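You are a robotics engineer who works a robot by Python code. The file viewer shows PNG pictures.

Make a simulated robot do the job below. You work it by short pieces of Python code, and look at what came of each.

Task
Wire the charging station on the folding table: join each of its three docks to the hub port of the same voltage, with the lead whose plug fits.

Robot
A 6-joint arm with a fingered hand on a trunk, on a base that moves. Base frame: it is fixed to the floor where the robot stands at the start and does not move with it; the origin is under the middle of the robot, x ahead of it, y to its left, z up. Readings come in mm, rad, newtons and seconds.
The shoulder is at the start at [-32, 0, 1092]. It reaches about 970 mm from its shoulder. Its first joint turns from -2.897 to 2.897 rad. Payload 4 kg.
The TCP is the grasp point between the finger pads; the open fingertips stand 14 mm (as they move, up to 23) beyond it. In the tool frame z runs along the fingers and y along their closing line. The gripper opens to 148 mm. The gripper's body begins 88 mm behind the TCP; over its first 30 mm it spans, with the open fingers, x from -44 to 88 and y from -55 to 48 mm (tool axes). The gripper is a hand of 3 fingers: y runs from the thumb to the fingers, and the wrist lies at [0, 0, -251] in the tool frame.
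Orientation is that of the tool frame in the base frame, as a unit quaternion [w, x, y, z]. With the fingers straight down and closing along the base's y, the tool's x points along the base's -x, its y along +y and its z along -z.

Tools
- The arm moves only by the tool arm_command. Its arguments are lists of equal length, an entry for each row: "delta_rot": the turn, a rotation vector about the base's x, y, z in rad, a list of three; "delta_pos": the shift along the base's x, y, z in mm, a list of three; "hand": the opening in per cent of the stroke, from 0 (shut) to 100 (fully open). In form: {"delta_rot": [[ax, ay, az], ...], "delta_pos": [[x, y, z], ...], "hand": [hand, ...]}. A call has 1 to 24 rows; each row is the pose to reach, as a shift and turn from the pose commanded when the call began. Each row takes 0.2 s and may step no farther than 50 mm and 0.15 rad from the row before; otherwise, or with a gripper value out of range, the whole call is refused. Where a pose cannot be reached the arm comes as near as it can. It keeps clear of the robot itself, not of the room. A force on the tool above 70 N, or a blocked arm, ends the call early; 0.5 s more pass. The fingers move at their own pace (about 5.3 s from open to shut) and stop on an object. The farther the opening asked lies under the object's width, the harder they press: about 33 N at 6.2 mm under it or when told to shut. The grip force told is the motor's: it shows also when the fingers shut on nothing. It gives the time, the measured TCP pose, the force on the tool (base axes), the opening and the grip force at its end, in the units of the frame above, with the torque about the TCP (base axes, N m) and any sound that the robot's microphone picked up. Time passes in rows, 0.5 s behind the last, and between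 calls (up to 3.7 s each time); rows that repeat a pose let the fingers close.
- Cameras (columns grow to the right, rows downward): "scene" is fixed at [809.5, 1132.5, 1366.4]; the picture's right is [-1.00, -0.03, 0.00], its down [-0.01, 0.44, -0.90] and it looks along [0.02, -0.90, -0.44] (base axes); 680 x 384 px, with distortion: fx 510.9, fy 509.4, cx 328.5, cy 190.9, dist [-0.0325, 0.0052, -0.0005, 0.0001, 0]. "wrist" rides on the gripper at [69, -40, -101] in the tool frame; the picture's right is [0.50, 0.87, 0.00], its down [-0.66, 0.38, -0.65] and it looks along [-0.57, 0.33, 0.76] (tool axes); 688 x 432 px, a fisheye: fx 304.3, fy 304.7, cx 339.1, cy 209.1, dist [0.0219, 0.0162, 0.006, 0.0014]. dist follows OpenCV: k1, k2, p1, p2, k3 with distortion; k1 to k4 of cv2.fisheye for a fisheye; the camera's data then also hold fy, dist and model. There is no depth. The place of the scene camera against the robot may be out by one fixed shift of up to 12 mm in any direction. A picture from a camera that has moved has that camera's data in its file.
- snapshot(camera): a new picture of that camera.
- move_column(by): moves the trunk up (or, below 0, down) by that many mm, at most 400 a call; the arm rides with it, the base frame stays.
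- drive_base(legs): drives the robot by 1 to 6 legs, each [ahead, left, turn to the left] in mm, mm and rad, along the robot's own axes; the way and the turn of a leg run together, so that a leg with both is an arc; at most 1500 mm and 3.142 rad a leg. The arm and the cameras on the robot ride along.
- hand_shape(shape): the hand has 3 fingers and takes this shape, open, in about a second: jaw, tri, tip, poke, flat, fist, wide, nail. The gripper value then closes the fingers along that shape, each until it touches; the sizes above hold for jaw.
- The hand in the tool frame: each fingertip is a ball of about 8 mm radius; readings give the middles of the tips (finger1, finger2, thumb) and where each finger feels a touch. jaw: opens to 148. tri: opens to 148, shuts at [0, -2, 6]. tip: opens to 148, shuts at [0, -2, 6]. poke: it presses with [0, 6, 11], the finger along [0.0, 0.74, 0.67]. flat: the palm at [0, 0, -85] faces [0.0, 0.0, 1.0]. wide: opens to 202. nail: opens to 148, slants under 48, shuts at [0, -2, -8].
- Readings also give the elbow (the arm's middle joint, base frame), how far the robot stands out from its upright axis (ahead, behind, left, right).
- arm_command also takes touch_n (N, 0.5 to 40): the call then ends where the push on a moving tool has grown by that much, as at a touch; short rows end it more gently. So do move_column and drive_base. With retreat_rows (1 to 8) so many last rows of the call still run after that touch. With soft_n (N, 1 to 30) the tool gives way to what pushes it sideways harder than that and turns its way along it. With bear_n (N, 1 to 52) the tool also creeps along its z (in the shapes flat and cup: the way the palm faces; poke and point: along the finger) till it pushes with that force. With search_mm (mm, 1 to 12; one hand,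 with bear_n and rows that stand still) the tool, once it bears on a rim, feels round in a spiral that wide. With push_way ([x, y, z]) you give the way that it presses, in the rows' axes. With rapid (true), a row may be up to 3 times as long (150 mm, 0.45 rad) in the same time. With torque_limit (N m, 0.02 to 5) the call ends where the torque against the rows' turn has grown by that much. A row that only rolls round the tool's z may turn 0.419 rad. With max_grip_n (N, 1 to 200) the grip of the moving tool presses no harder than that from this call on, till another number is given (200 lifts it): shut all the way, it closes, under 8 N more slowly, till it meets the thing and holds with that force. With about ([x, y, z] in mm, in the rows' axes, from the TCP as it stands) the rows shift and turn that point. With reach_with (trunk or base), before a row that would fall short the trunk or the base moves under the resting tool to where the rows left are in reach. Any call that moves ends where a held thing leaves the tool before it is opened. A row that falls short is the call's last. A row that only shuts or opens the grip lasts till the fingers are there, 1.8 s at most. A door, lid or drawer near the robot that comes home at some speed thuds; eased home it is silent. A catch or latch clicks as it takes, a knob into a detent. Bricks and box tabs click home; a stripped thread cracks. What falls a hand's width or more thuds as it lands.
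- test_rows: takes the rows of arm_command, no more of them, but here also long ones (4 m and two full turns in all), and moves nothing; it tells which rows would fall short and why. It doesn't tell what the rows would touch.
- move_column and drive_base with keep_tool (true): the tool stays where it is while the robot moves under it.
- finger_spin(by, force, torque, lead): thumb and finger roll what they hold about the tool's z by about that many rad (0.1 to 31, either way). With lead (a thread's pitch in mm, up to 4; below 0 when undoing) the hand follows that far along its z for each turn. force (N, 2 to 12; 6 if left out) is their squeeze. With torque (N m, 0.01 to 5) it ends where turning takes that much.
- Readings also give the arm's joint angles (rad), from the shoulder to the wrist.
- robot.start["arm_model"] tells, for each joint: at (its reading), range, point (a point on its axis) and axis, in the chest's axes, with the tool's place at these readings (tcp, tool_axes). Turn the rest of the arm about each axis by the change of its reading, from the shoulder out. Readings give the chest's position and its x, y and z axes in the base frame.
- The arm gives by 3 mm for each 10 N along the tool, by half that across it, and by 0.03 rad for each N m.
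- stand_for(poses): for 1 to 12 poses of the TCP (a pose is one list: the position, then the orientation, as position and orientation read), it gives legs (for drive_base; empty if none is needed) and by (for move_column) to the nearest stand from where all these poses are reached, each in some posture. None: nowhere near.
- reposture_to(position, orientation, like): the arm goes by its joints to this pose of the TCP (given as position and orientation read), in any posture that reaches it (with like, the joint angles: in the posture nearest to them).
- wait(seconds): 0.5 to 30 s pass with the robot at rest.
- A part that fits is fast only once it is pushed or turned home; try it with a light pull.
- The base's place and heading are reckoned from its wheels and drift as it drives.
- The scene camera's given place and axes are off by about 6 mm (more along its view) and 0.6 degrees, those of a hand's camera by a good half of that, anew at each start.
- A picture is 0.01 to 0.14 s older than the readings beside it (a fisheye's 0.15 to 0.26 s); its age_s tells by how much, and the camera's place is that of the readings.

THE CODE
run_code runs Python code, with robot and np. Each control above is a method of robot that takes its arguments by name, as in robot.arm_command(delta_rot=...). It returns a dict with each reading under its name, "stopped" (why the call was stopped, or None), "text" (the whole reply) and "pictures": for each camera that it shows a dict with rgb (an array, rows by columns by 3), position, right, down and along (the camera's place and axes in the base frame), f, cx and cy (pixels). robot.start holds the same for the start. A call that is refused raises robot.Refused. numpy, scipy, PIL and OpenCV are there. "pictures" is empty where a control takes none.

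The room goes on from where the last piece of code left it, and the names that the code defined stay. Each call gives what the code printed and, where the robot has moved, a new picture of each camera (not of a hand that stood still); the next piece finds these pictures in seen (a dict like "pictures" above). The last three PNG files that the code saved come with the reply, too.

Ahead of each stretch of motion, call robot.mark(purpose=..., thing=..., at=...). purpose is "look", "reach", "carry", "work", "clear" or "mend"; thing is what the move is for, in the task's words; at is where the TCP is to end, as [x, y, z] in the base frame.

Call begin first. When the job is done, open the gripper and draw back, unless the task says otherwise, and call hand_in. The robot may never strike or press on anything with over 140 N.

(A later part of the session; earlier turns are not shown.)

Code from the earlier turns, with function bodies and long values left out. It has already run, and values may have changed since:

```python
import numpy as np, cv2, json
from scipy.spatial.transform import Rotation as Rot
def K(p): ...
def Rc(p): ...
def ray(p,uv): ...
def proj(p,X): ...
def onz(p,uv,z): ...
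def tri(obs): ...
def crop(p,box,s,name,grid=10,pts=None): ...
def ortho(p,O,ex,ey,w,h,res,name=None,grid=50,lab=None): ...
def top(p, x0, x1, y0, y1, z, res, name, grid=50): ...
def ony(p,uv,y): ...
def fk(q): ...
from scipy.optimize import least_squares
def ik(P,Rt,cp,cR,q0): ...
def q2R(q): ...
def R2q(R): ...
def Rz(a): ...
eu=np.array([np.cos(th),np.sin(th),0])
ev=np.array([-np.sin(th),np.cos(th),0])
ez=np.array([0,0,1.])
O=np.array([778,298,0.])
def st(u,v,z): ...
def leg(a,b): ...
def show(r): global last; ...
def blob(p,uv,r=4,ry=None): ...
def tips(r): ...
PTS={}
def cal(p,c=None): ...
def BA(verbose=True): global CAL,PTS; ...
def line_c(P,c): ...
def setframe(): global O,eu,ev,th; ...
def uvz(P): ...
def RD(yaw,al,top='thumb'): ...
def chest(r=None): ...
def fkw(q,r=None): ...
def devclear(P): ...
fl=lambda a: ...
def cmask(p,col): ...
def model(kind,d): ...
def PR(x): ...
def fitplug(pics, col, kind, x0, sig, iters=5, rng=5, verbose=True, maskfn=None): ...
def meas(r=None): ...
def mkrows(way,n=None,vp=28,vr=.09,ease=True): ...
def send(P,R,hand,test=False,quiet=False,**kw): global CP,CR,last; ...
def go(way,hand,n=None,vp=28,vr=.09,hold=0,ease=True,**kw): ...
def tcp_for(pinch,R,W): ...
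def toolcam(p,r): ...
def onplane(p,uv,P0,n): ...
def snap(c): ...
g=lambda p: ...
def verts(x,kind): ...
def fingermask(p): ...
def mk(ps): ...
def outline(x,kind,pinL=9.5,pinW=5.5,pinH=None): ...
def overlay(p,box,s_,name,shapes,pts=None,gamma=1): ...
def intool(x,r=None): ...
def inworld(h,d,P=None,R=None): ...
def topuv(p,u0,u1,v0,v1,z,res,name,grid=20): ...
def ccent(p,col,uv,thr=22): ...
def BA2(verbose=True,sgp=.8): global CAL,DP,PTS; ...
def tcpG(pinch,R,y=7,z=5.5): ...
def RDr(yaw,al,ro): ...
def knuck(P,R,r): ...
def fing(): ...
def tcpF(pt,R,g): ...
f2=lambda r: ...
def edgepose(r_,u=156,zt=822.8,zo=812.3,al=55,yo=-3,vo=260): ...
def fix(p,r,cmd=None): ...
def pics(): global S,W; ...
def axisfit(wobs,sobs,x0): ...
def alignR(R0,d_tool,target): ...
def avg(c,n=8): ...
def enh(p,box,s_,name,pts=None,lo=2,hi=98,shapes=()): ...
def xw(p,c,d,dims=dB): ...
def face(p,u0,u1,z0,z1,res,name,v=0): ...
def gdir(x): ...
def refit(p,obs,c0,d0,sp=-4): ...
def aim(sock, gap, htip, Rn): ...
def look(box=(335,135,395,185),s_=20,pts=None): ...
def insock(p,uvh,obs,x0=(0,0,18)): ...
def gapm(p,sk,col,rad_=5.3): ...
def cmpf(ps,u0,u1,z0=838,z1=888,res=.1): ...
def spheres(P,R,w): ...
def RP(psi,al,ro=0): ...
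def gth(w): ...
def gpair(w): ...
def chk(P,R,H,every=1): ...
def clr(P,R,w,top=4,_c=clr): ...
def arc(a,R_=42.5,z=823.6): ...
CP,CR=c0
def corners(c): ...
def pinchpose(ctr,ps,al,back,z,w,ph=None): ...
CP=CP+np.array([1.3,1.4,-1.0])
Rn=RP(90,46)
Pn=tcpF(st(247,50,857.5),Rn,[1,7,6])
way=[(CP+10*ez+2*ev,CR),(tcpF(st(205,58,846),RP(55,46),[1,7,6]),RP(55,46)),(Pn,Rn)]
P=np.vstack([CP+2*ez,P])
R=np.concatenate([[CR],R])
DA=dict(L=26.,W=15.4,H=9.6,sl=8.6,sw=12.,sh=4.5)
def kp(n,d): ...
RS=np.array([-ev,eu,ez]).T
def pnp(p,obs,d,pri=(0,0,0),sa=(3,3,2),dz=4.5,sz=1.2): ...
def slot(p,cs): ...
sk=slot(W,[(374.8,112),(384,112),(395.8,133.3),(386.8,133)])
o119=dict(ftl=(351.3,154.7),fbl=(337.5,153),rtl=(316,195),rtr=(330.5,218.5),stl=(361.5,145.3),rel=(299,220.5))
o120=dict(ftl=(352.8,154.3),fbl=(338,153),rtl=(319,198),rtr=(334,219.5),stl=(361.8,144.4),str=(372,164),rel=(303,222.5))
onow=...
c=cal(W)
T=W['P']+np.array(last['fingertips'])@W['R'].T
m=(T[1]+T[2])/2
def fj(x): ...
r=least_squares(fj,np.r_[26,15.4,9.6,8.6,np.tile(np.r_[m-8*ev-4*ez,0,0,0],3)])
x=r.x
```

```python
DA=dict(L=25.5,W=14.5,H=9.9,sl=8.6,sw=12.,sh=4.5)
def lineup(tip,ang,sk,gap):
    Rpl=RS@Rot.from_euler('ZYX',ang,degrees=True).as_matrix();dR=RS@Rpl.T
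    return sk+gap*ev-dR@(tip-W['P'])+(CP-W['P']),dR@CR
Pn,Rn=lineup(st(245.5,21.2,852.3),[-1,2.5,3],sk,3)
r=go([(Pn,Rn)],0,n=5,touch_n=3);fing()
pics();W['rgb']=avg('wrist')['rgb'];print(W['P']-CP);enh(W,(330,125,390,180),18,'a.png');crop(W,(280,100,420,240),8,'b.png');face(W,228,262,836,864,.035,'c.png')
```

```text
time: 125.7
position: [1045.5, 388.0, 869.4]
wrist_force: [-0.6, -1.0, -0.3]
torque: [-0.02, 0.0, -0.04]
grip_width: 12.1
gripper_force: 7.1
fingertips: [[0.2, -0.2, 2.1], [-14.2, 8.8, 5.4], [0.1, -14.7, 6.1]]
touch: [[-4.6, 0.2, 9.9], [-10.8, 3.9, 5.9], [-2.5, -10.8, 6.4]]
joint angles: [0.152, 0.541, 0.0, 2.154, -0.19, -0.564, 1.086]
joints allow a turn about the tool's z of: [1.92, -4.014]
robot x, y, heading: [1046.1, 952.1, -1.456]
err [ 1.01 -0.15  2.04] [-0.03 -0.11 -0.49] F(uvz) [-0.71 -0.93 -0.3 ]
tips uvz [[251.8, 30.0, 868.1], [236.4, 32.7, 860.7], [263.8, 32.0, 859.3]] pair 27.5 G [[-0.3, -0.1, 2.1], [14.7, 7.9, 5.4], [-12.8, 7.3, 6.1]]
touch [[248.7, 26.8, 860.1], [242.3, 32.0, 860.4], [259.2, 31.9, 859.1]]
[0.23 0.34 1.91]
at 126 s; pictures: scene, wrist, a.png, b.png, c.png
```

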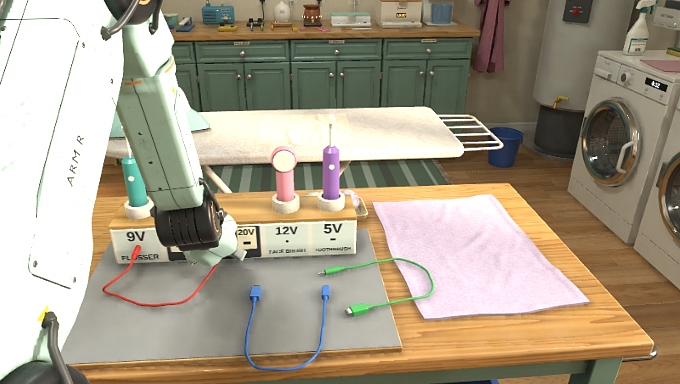

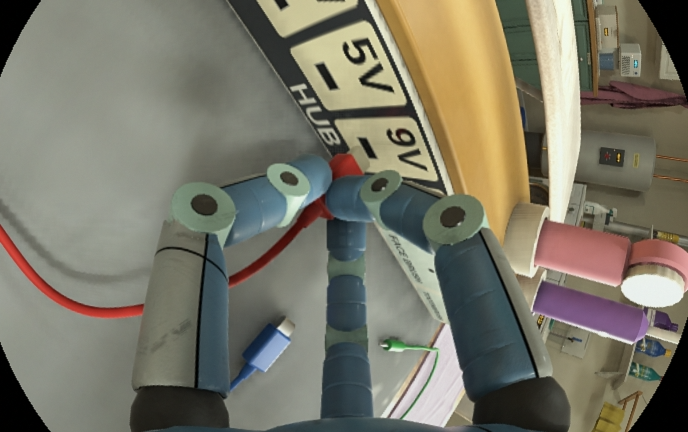

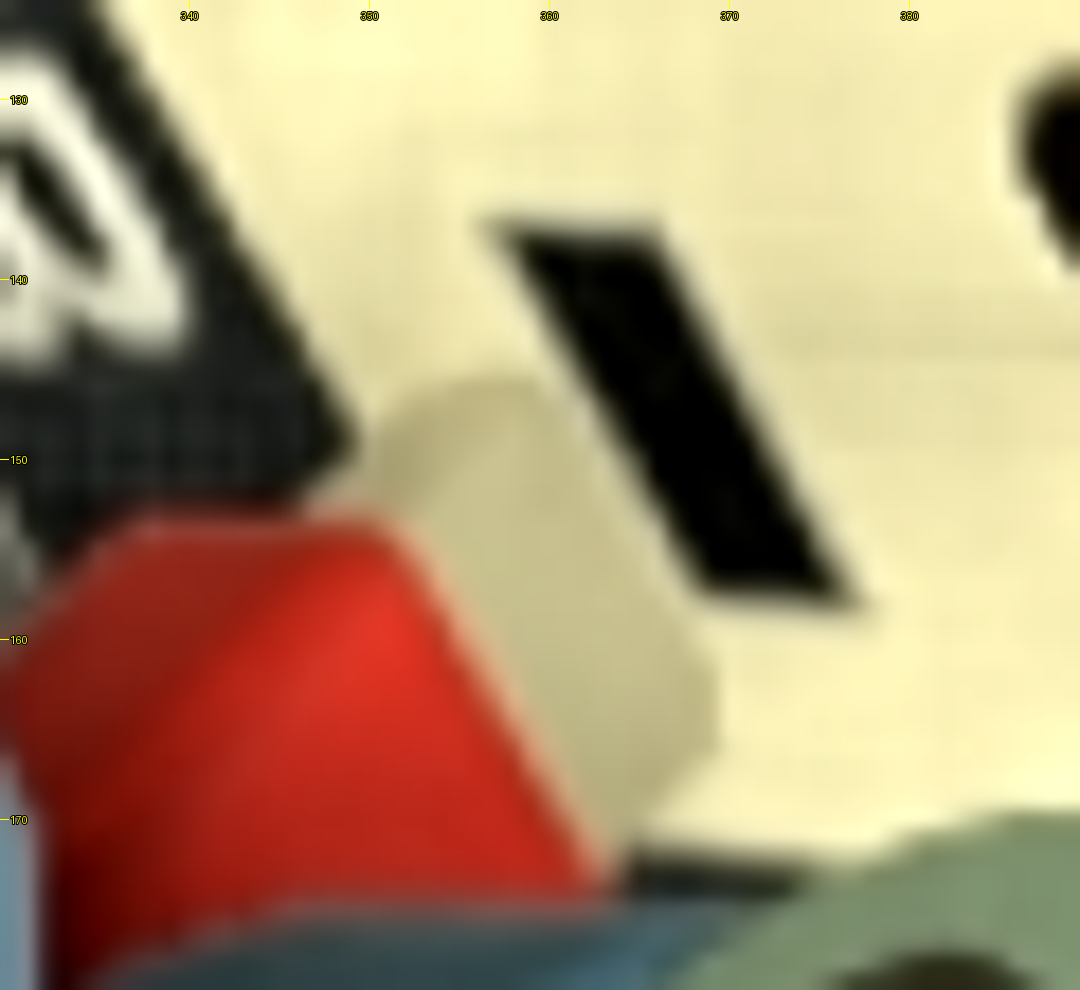

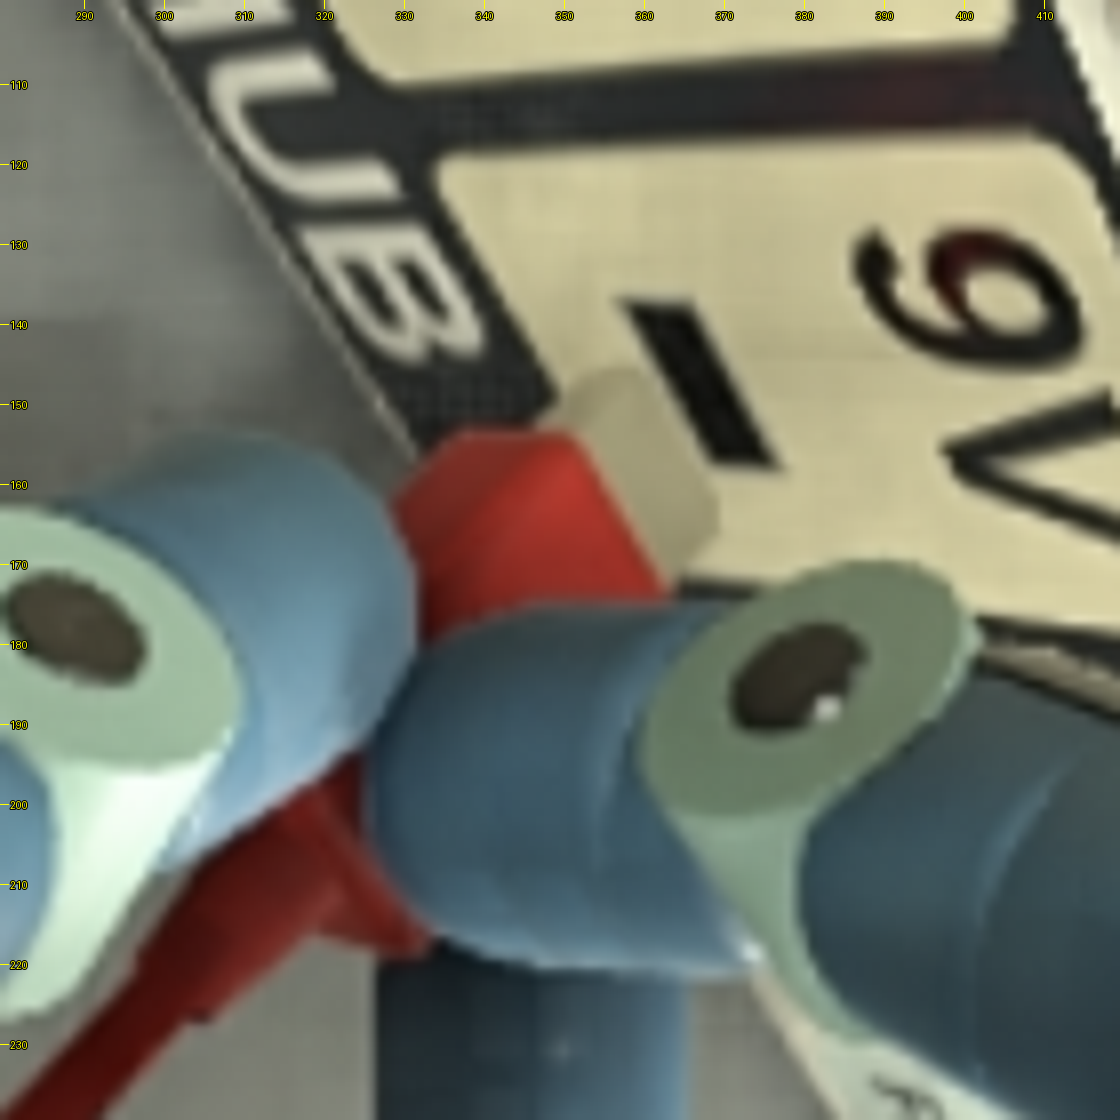

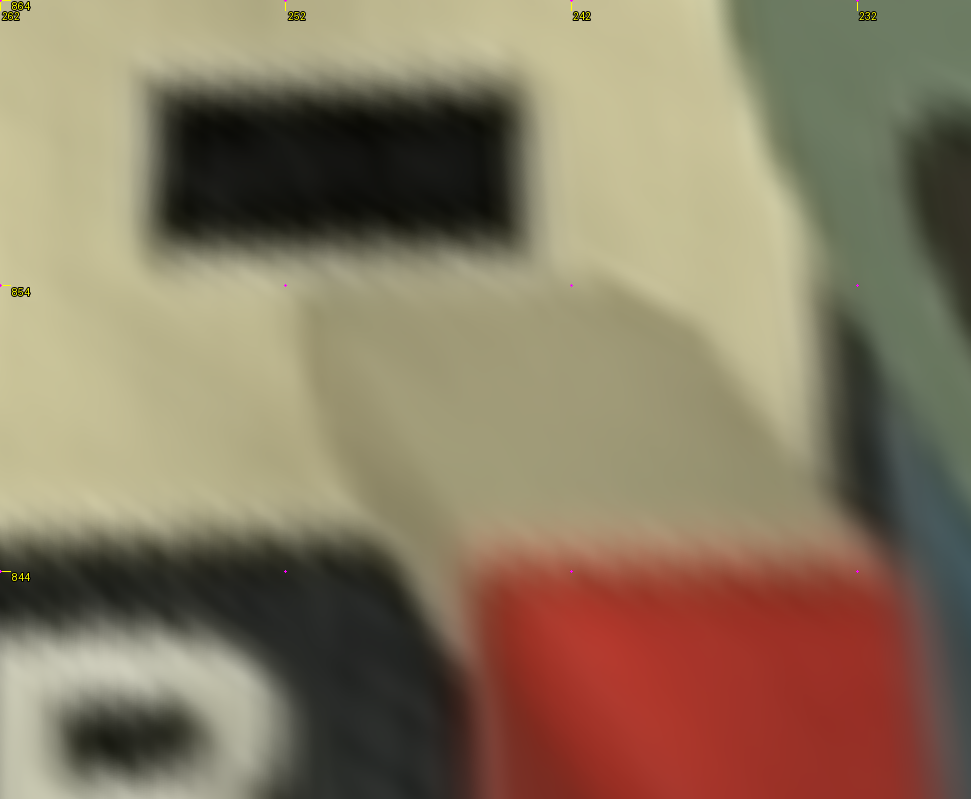

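```python
robot.mark(purpose='work',thing='red lead USB plug into the hub 9V port',at=fl(CP-12*ev))
Pst=CP.copy();Rst=CR.copy()
r=go([(CP-10*ev+.2*eu,CR)],0,n=8,ease=False,touch_n=3);fing();print(uvz(meas()[0])-uvz(Pst))
pics();W['rgb']=avg('wrist')['rgb'];print(W['P']-CP);crop(W,(280,100,420,240),8,'b.png');face(W,228,262,836,864,.035,'c.png')
```

```text
time: 127.9
position: [1046.0, 381.6, 869.1]
wrist_force: [0.3, 1.5, 0.6]
torque: [0.05, -0.02, 0.02]
grip_width: 12.4
gripper_force: 7.0
fingertips: [[-0.3, -1.6, 0.8], [-14.1, 7.6, 5.2], [1.0, -15.7, 5.6]]
touch: [-, [-10.7, 3.7, 5.3], [-2.6, -10.9, 4.9]]
joint angles: [0.148, 0.548, 0.0, 2.131, -0.192, -0.546, 1.089]
joints allow a turn about the tool's z of: [1.92, -4.014]
robot x, y, heading: [1046.1, 952.1, -1.456]
stopped in row 8: the force on the tool changed by as much as was asked; the commanded pose now lies on the row's line, as far along as the tool got
err [0.18 3.36 1.74] [ 0.11 -0.13 -0.43] F(uvz) [0.47 1.46 0.6 ]
tips uvz [[252.5, 25.3, 867.7], [237.2, 26.8, 860.1], [265.0, 25.8, 859.5]] pair 27.8 G [[-1.2, 1.1, 0.8], [13.6, 8.4, 5.2], [-14.1, 7.0, 5.6]]
touch [None, [242.3, 26.1, 860.5], [259.0, 26.7, 859.7]]
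[ 0.76 -6.68  1.74]
[-0.41  0.23  0.55]
at 128 s; pictures: scene, wrist, b.png, c.png
```

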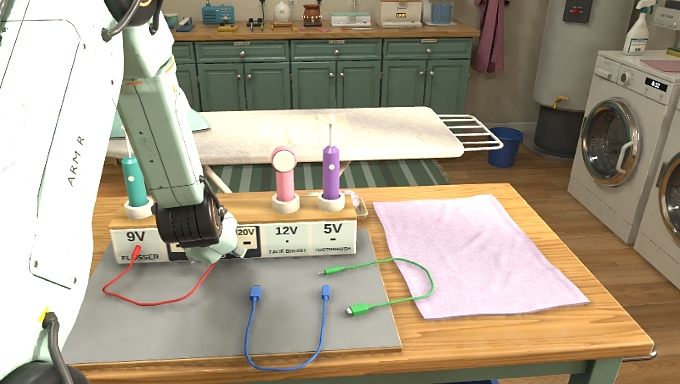

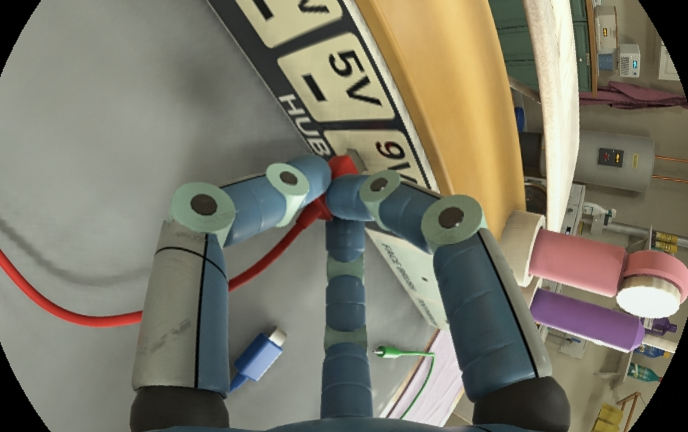

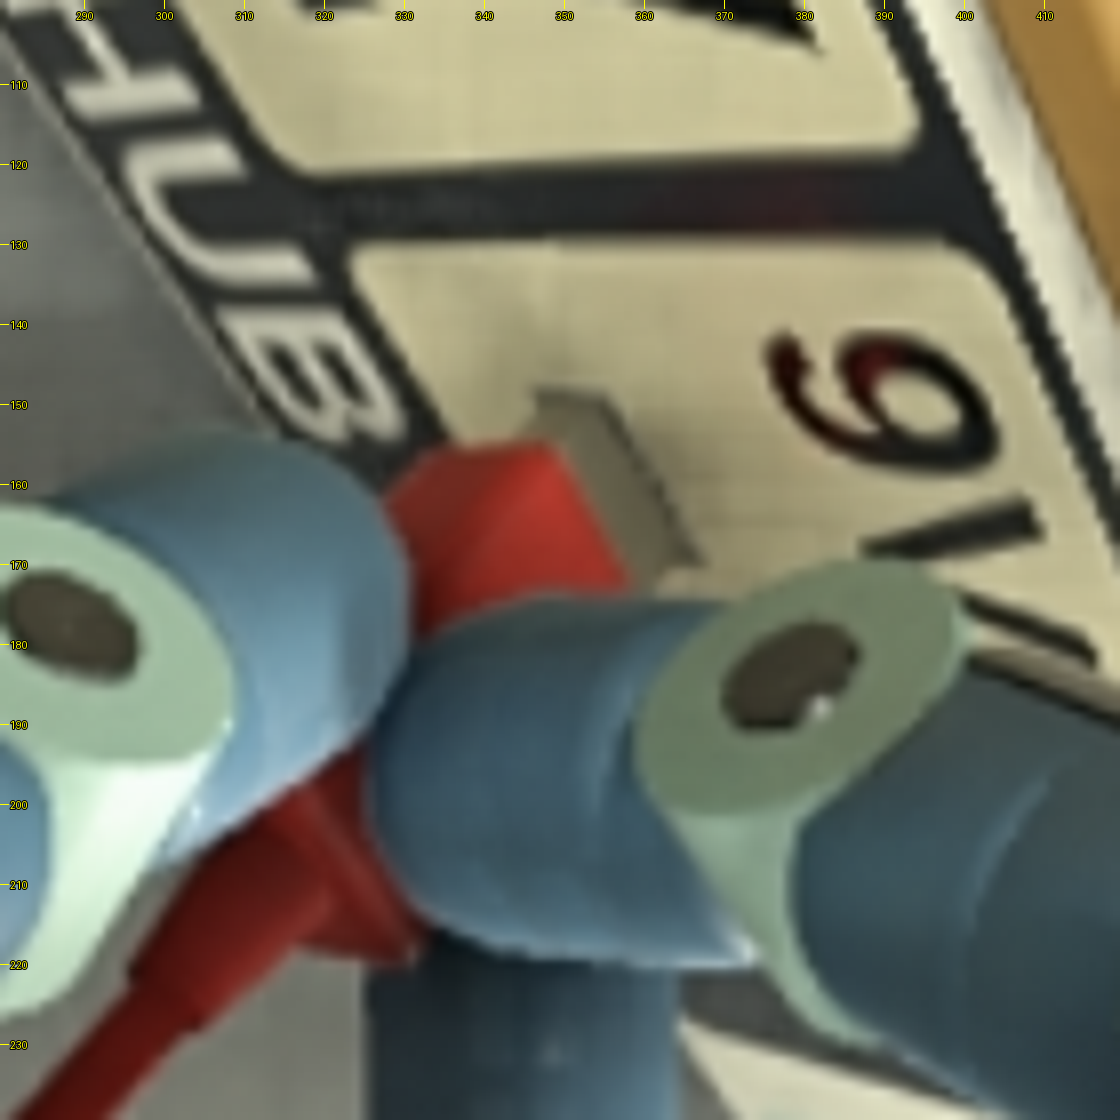

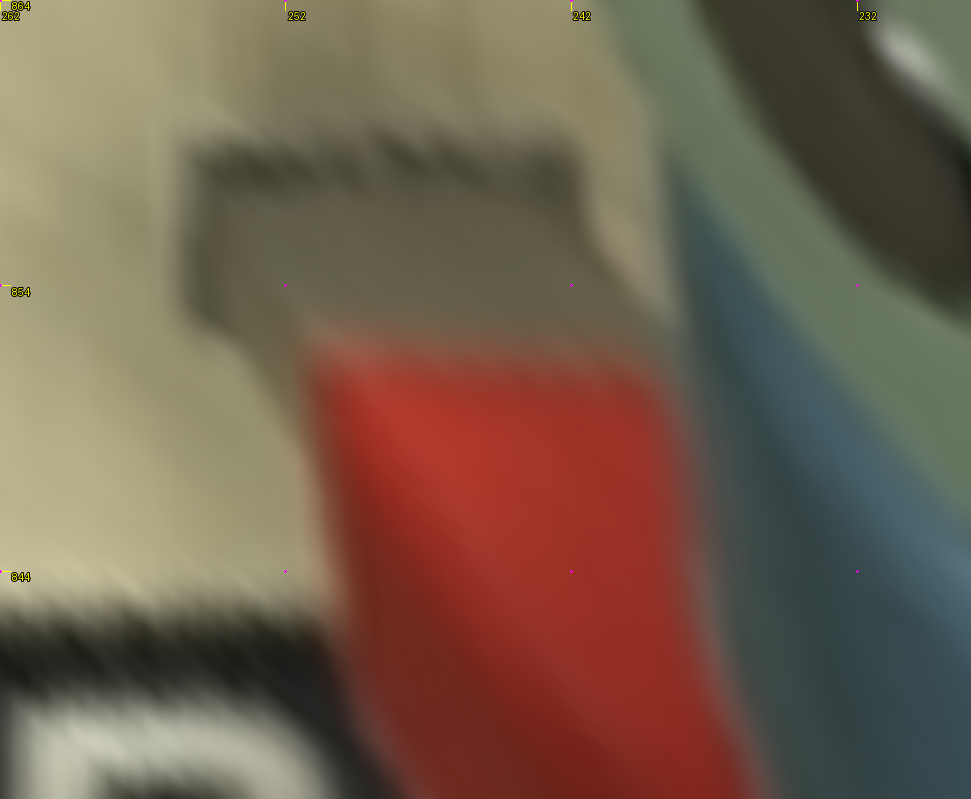

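```python
tip,Rpl=pnp(W,dict(ftl=(348.2,155),fbl=(334.7,155.2),rtl=(317.7,197.7),rtr=(331.5,219.7),rel=(300.5,224)),DA,pri=(0,2,0),sa=(5,5,2),dz=4)
sk=slot(W,[(346.3,147.7),(355.3,148),(367.3,170.3),(358,170)])
topuv(W,225,275,-5,55,858.5,.06,'a.png',5)
```

```text
ctr [250.07  19.32 856.3 ] yaw(+u),pitch(down),roll [-1.79  3.33  2.41] sd [0.41 0.4  0.62 0.77 0.94 1.2 ] tip [249.4   -1.98 855.06] pinch in plug [-7.46  0.58  3.56] 
res [ 2.4  1.2 -1.7 -0.8 -3.1 -1.6 -0.2  0.6  2.5  0.5 -0.4  0.3  1.2  0.7 -0.4]
slot [[255.8, 853.1], [255.9, 859.1], [241.8, 858.6], [241.2, 851.9]] [248.67   0.   855.68]
at 128 s; pictures: a.png
```

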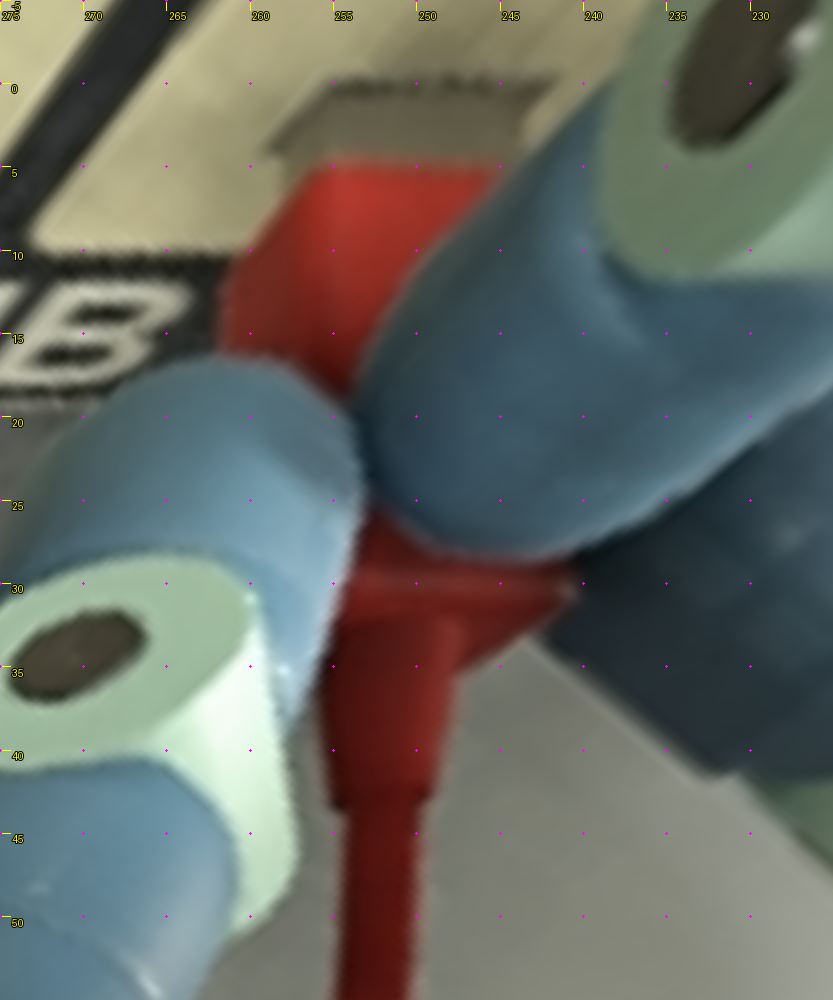

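```python
d=-1.5*ez-.8*eu
P=np.array([CP+d-1*ev,CP+d-3*ev,CP+d-5*ev]+[CP+d-6*ev]*4);R=np.array([CR]*7)
r=send(P,R,0,bear_n=12,push_way=fl(-ev),max_grip_n=8)
fing();print(uvz(meas()[0])-uvz(Pst))
pics();W['rgb']=avg('wrist')['rgb'];crop(W,(280,100,420,240),8,'b.png');face(W,228,262,836,864,.035,'c.png')
```

```text
time: 129.4
position: [1044.8, 374.2, 868.5]
wrist_force: [0.2, 9.5, 1.8]
mean force: [-0.48, 9.26, 1.7]
torque: [0.09, 0.0, -0.07]
grip_width: 13.1
gripper_force: 8.5
fingertips: [[-0.8, -1.4, -0.6], [-14.9, 7.4, 5.3], [1.0, -15.7, 5.6]]
touch: [[-2.4, -7.4, 8.7], [-12.8, 3.1, 6.1], [-3.5, -12.4, 6.4]]
joint angles: [0.148, 0.559, 0.0, 2.103, -0.197, -0.524, 1.098]
joints allow a turn about the tool's z of: [1.92, -4.014]
robot x, y, heading: [1046.1, 952.1, -1.456]
err [-1.08 -1.35  0.9 ] [ 0.17 -0.23 -0.01] F(uvz) [1.28 9.42 1.8 ]
tips uvz [[250.1, 19.4, 867.8], [235.0, 20.0, 858.8], [263.0, 18.6, 858.9]] pair 28.0 G [[-0.8, 1.4, -0.6], [13.9, 9.2, 5.3], [-14.1, 7.0, 5.6]]
touch [[254.1, 15.4, 858.2], [239.7, 19.7, 857.8], [257.8, 19.5, 856.9]]
[ -1.27 -13.9    1.14]
at 129 s; pictures: scene, wrist, b.png, c.png
```

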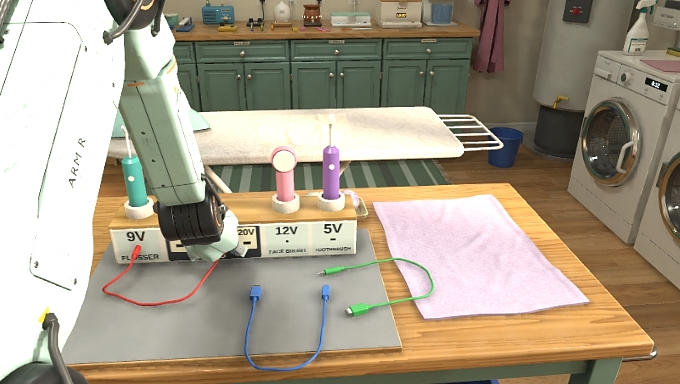

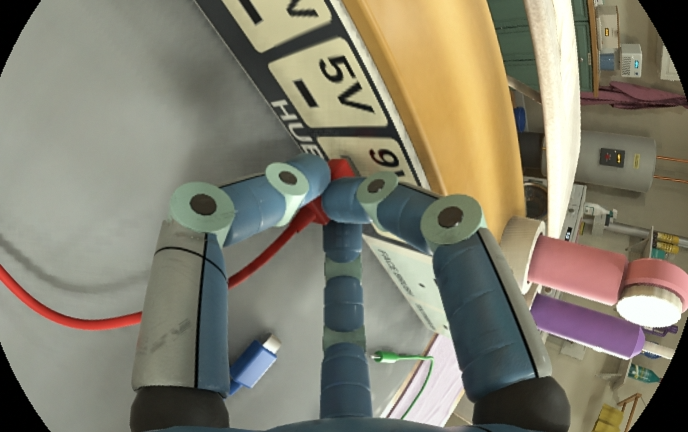

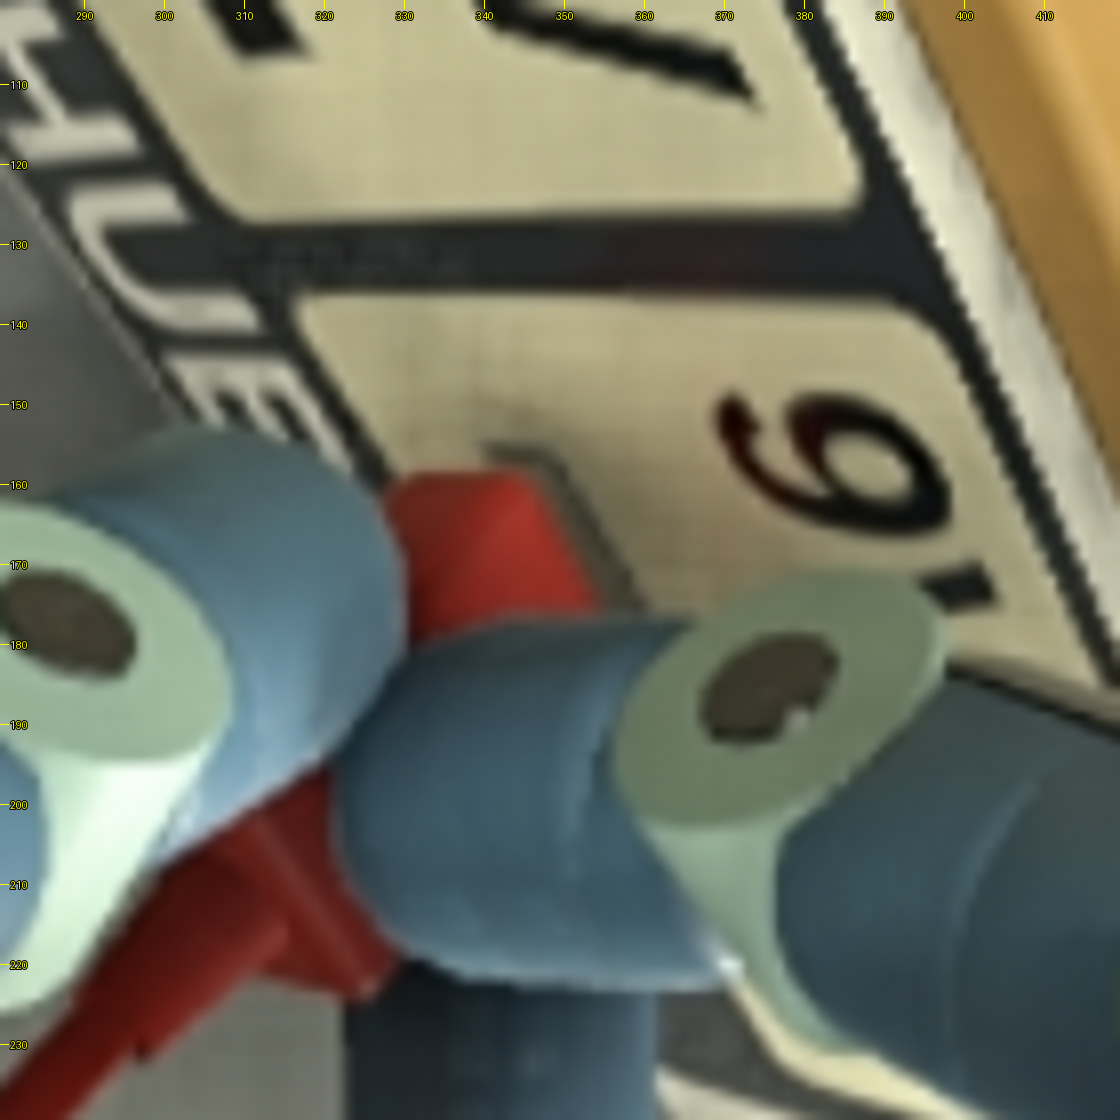

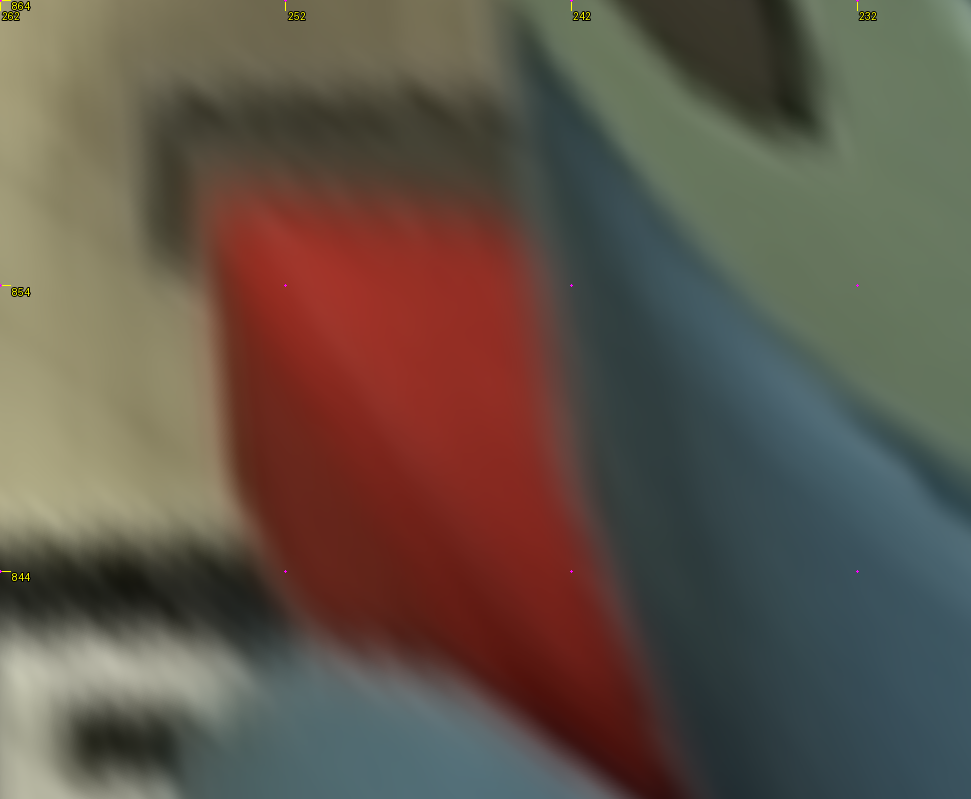

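```python
P=np.array([CP+.4*eu]*2+[CP+.4*eu-1*ev]*4);R=np.array([CR]*6)
r=send(P,R,0,bear_n=14,push_way=fl(-ev),max_grip_n=13)
fing();print(uvz(meas()[0])-uvz(Pst))
pics();W['rgb']=avg('wrist')['rgb'];crop(W,(280,100,420,240),8,'b.png');face(W,228,262,836,868,.035,'c.png')
```

```text
time: 130.9
position: [1046.4, 366.6, 868.8]
wrist_force: [-2.3, 6.1, 6.4]
mean force: [-2.2, 6.52, 4.37]
torque: [0.09, -0.04, -0.01]
grip_width: 11.9
gripper_force: 13.7
fingertips: [[-6.0, -1.5, -2.4], [-12.5, 8.9, 4.7], [-0.2, -10.8, 4.4]]
touch: [-, [-11.0, 4.5, 8.5], [-3.2, -9.9, 6.5]]
joint angles: [0.145, 0.565, 0.0, 2.079, -0.195, -0.511, 1.101]
joints allow a turn about the tool's z of: [1.92, -4.014]
robot x, y, heading: [1046.1, 952.1, -1.456]
err [ 1.09 -6.65  0.3 ] [-0.14  0.19 -0.09] F(uvz) [-1.59  6.32  6.4 ]
tips uvz [[248.2, 16.0, 866.0], [235.7, 10.9, 861.6], [258.9, 10.8, 861.3]] pair 23.2 G [[1.7, 5.9, -2.4], [14.0, 6.4, 4.7], [-9.3, 5.6, 4.4]]
touch [None, [240.1, 8.7, 858.2], [256.5, 10.6, 858.4]]
[ -0.55 -21.63   1.44]
at 131 s; pictures: scene, wrist, b.png, c.png
```

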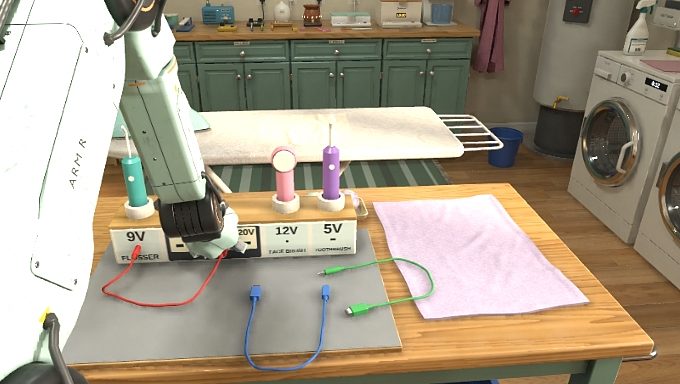

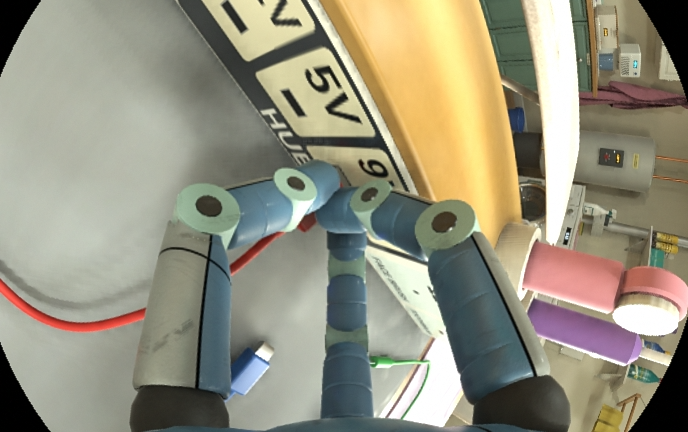

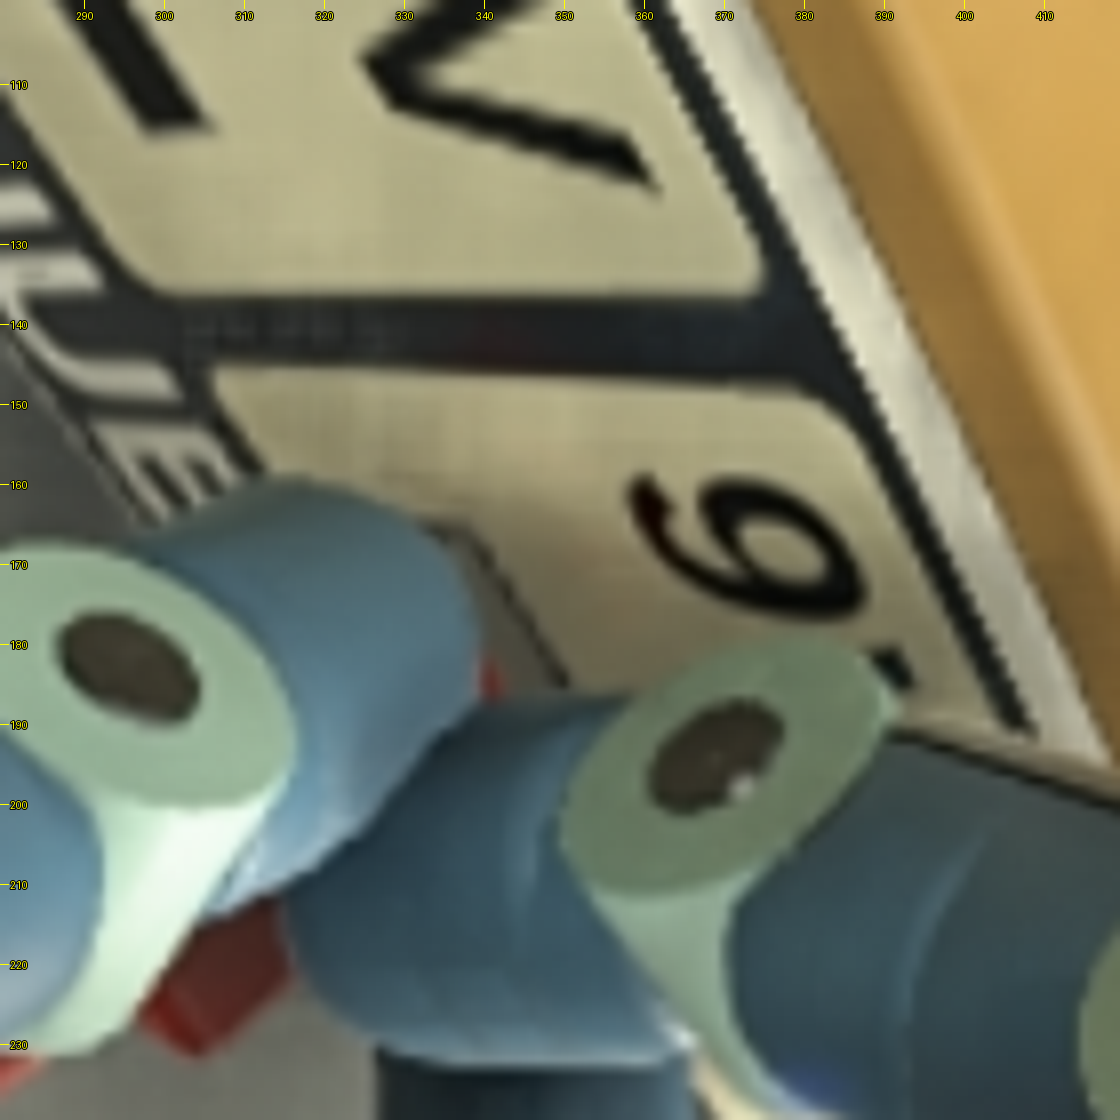

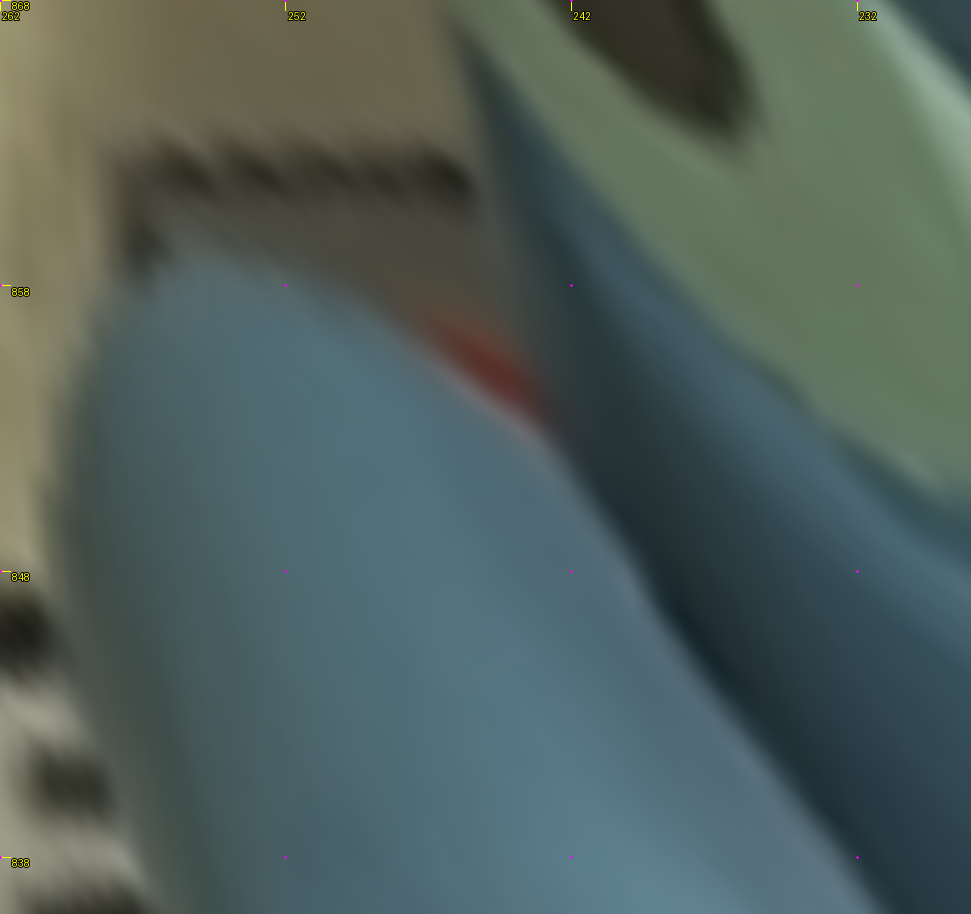

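```python
R78=RP(90,78);Pb=tcpF(st(248,38,868),R78,[0,0,5])
robot.mark(purpose='mend',thing='red lead USB plug in the hub 9V port',at=fl(Pb))
CP=CP-3*ev-1*ez
P,R=mkrows([(CP+10*ez+3*ev,CR),(Pb+3*ez-12*ev,RP(90,60)),(Pb,R78)],n=8)
P=np.vstack([CP+4*ez+2*ev,CP+8*ez+3*ev,P]);R=np.concatenate([[CR,CR],R]);H=[0,0,0,0,0,20,26,26,26,26]
chk(P,R,H)
r=send(P,R,H,max_grip_n=7);fing()
pics();W['rgb']=avg('wrist')['rgb'];print(W['P']-CP);crop(W,(270,100,410,240),8,'b.png');face(W,228,262,836,868,.035,'c.png')
```

```text
0 [250.   9. 872.] [ 0.15  0.56  0.    2.07 -0.2  -0.5   1.1 ] 0.0 [(-8.0, 'f1_0', 'station'), (-1.4, 'f1_1', 'station')]
1 [250.  10. 876.] [ 0.15  0.55 -0.    2.08 -0.2  -0.49  1.1 ] 0.0 [(-7.5, 'f1_0', 'station'), (-0.4, 'f1_1', 'station')]
2 [250.  12. 875.] [ 0.15  0.55 -0.    2.09 -0.2  -0.52  1.1 ] 0.0 [(-5.7, 'f1_0', 'station'), (1.7, 'f1_1', 'station')]
3 [249.  18. 876.] [ 0.16  0.57  0.    2.14 -0.21 -0.65  1.11] 0.0 [(0.8, 'f1_0', 'station'), (8.0, 'f2_0', 'station')]
4 [249.  26. 874.] [ 0.17  0.6  -0.    2.18 -0.21 -0.8   1.12] 0.0 [(8.2, 'f1_0', 'station'), (14.7, 'f2_0', 'station')]
5 [248.  31. 872.] [ 0.18  0.64 -0.    2.22 -0.21 -0.96  1.11] 0.0 [(9.8, 'f1_0', 'station'), (21.5, 'f1_1', 'station')]
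6 [248.  35. 871.] [ 0.19  0.69  0.    2.24 -0.2  -1.12  1.09] 0.0 [(13.7, 'f1_0', 'station'), (26.1, 'th_0', 'station')]
7 [248.  38. 870.] [ 0.19  0.74 -0.    2.25 -0.2  -1.26  1.08] 0.0 [(18.1, 'f1_0', 'station'), (28.1, 'f2_0', 'station')]
8 [248.  41. 870.] [ 0.2   0.79  0.    2.25 -0.2  -1.37  1.07] 0.0 [(21.8, 'f1_0', 'station'), (29.8, 'f2_0', 'station')]
9 [248.  43. 869.] [ 0.2   0.83  0.    2.24 -0.19 -1.45  1.06] 0.0 [(24.7, 'f1_0', 'station'), (28.6, 'f2_2', 'mat')]
time: 131.9
position: [1044.1, 372.4, 874.4]
wrist_force: [0.2, 1.1, 0.0]
torque: [0.01, -0.03, 0.01]
grip_width: 1.9
gripper_force: 0.1
fingertips: [[0.2, 1.2, 4.1], [-10.6, 7.0, 6.5], [-0.2, -12.8, 6.5]]
joint angles: [0.161, 0.56, 0.0, 2.131, -0.22, -0.62, 1.114]
joints allow a turn about the tool's z of: [1.92, -4.014]
robot x, y, heading: [1046.1, 952.1, -1.456]
stopped in row 4: the held thing left the tool; the commanded pose is now the measured one
err [  3.43 -26.39   5.36] [25.82  5.28  0.41] F(uvz) [0.32 1.07 0.  ]
tips uvz [[247.5, 12.6, 872.5], [236.8, 14.5, 866.3], [259.1, 15.4, 864.8]] pair 22.4 G [[0.9, -0.8, 4.1], [11.4, 5.7, 6.5], [-11.0, 6.6, 6.5]]
[0.53 0.66 0.83]
at 132 s; pictures: scene, wrist, b.png, c.png
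```

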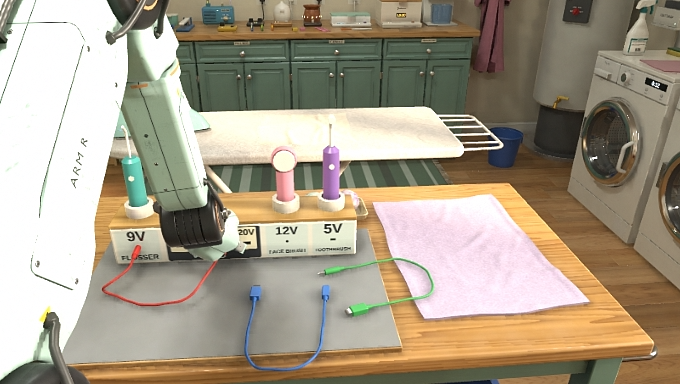

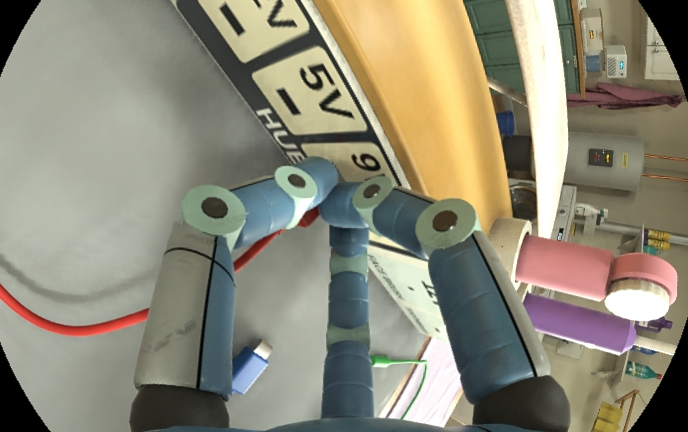

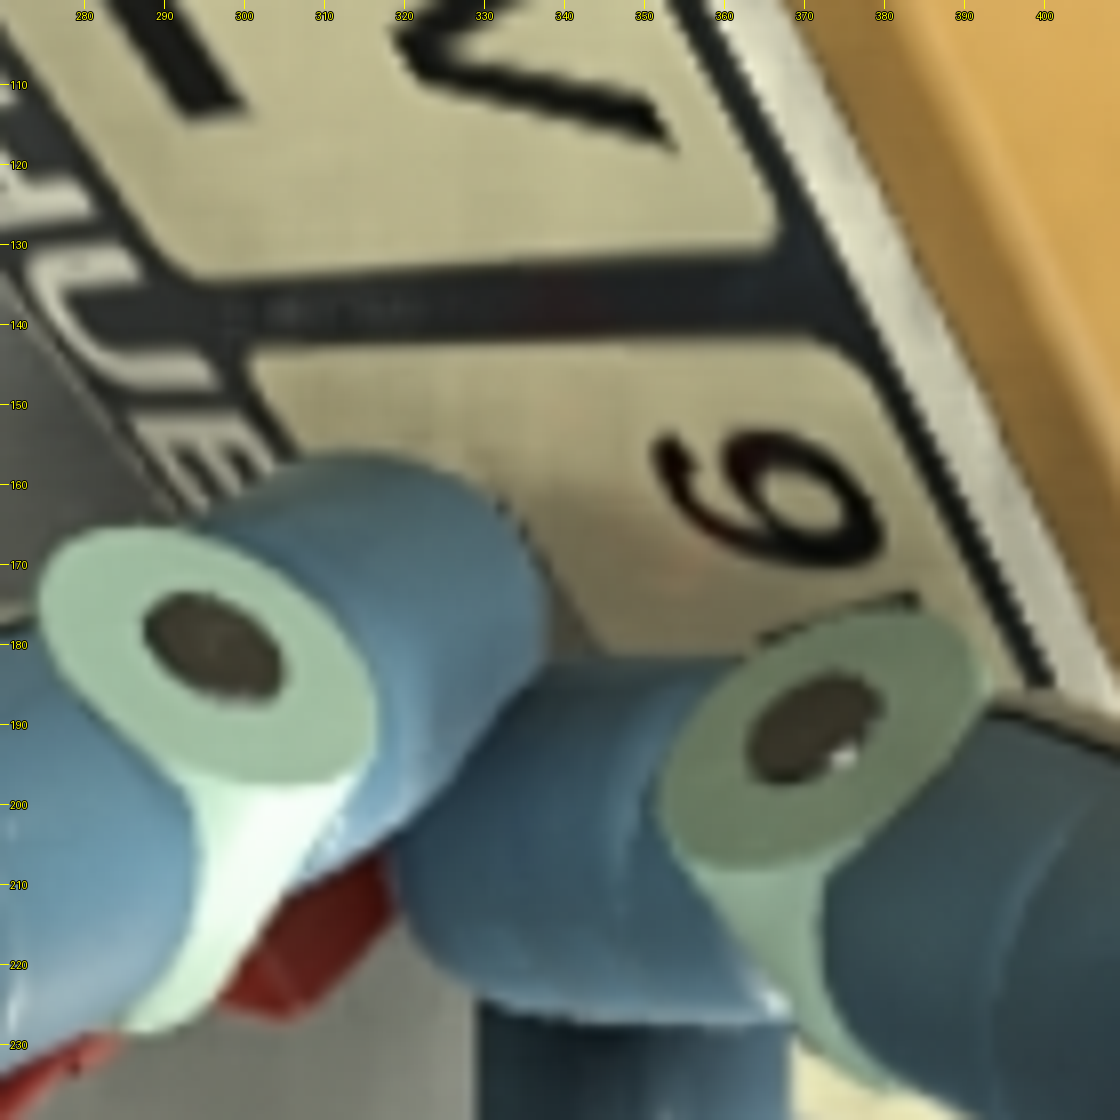

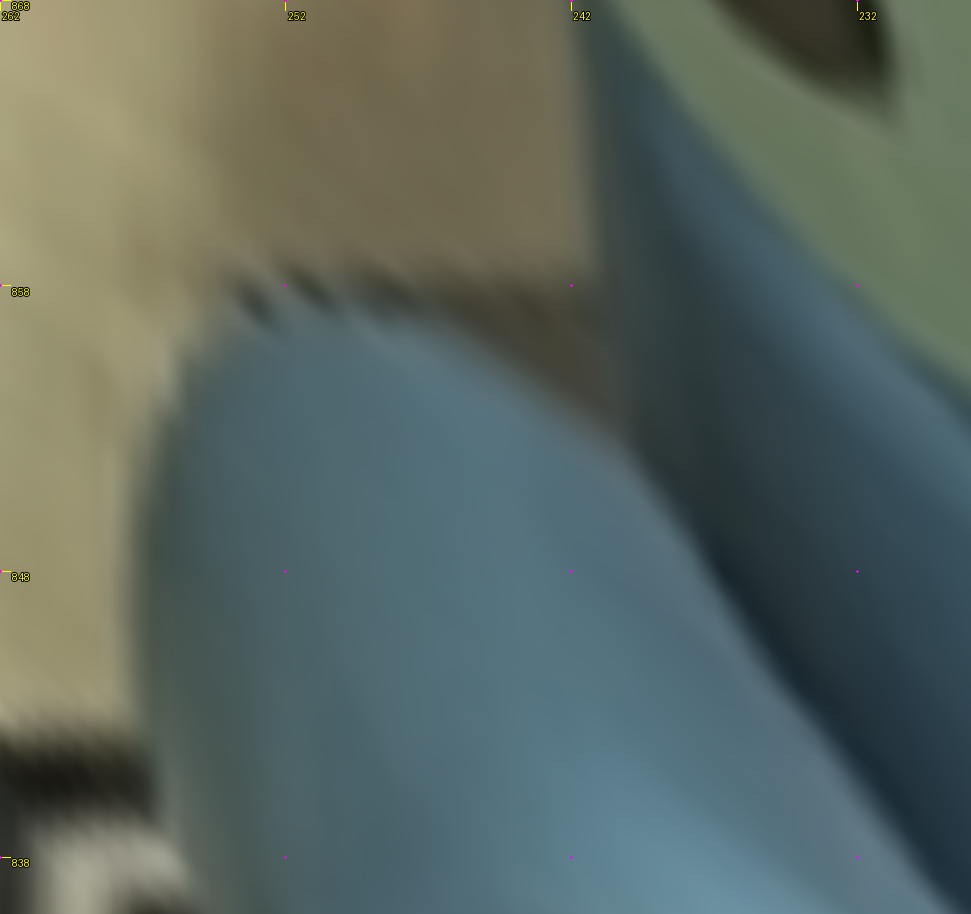

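```python
CP=W['P'].copy();CR=W['R'].copy()
Pb=tcpF(st(248,38,864),R78,[0,0,5])
P,R=mkrows([(st(248.5,32,874),RP(90,62)),(Pb,R78)],n=7);H=[0,0,20,26,26,26,26]
r=send(P,R,H,max_grip_n=7);fing()
pics();W['rgb']=avg('wrist')['rgb'];print(W['P']-CP);crop(W,(270,100,410,240),8,'b.png');face(W,228,262,836,868,.035,'c.png')
```

```text
time: 133.8
position: [1039.7, 398.9, 863.9]
wrist_force: [-0.2, -0.2, 0.5]
torque: [-0.01, 0.01, 0.0]
grip_width: 25.0
gripper_force: 0.1
fingertips: [[17.8, 12.0, 5.7], [-18.0, 10.1, 6.0], [-0.9, -20.9, 5.6]]
joint angles: [0.194, 0.838, 0.0, 2.244, -0.192, -1.459, 1.058]
joints allow a turn about the tool's z of: [1.92, -4.014]
robot x, y, heading: [1046.1, 952.1, -1.456]
err [-0.97  0.11 -1.14] [ 0.18  0.18 -0.09] F(uvz) [-0.22 -0.18  0.5 ]
tips uvz [[245.6, 33.0, 883.6], [229.3, 39.5, 852.4], [264.7, 40.0, 851.7]] pair 35.4 G [[1.5, -21.4, 5.7], [17.7, 10.5, 6.0], [-17.6, 11.2, 5.6]]
[-0.55  0.43 -0.92]
at 134 s; pictures: scene, wrist, b.png, c.png
```

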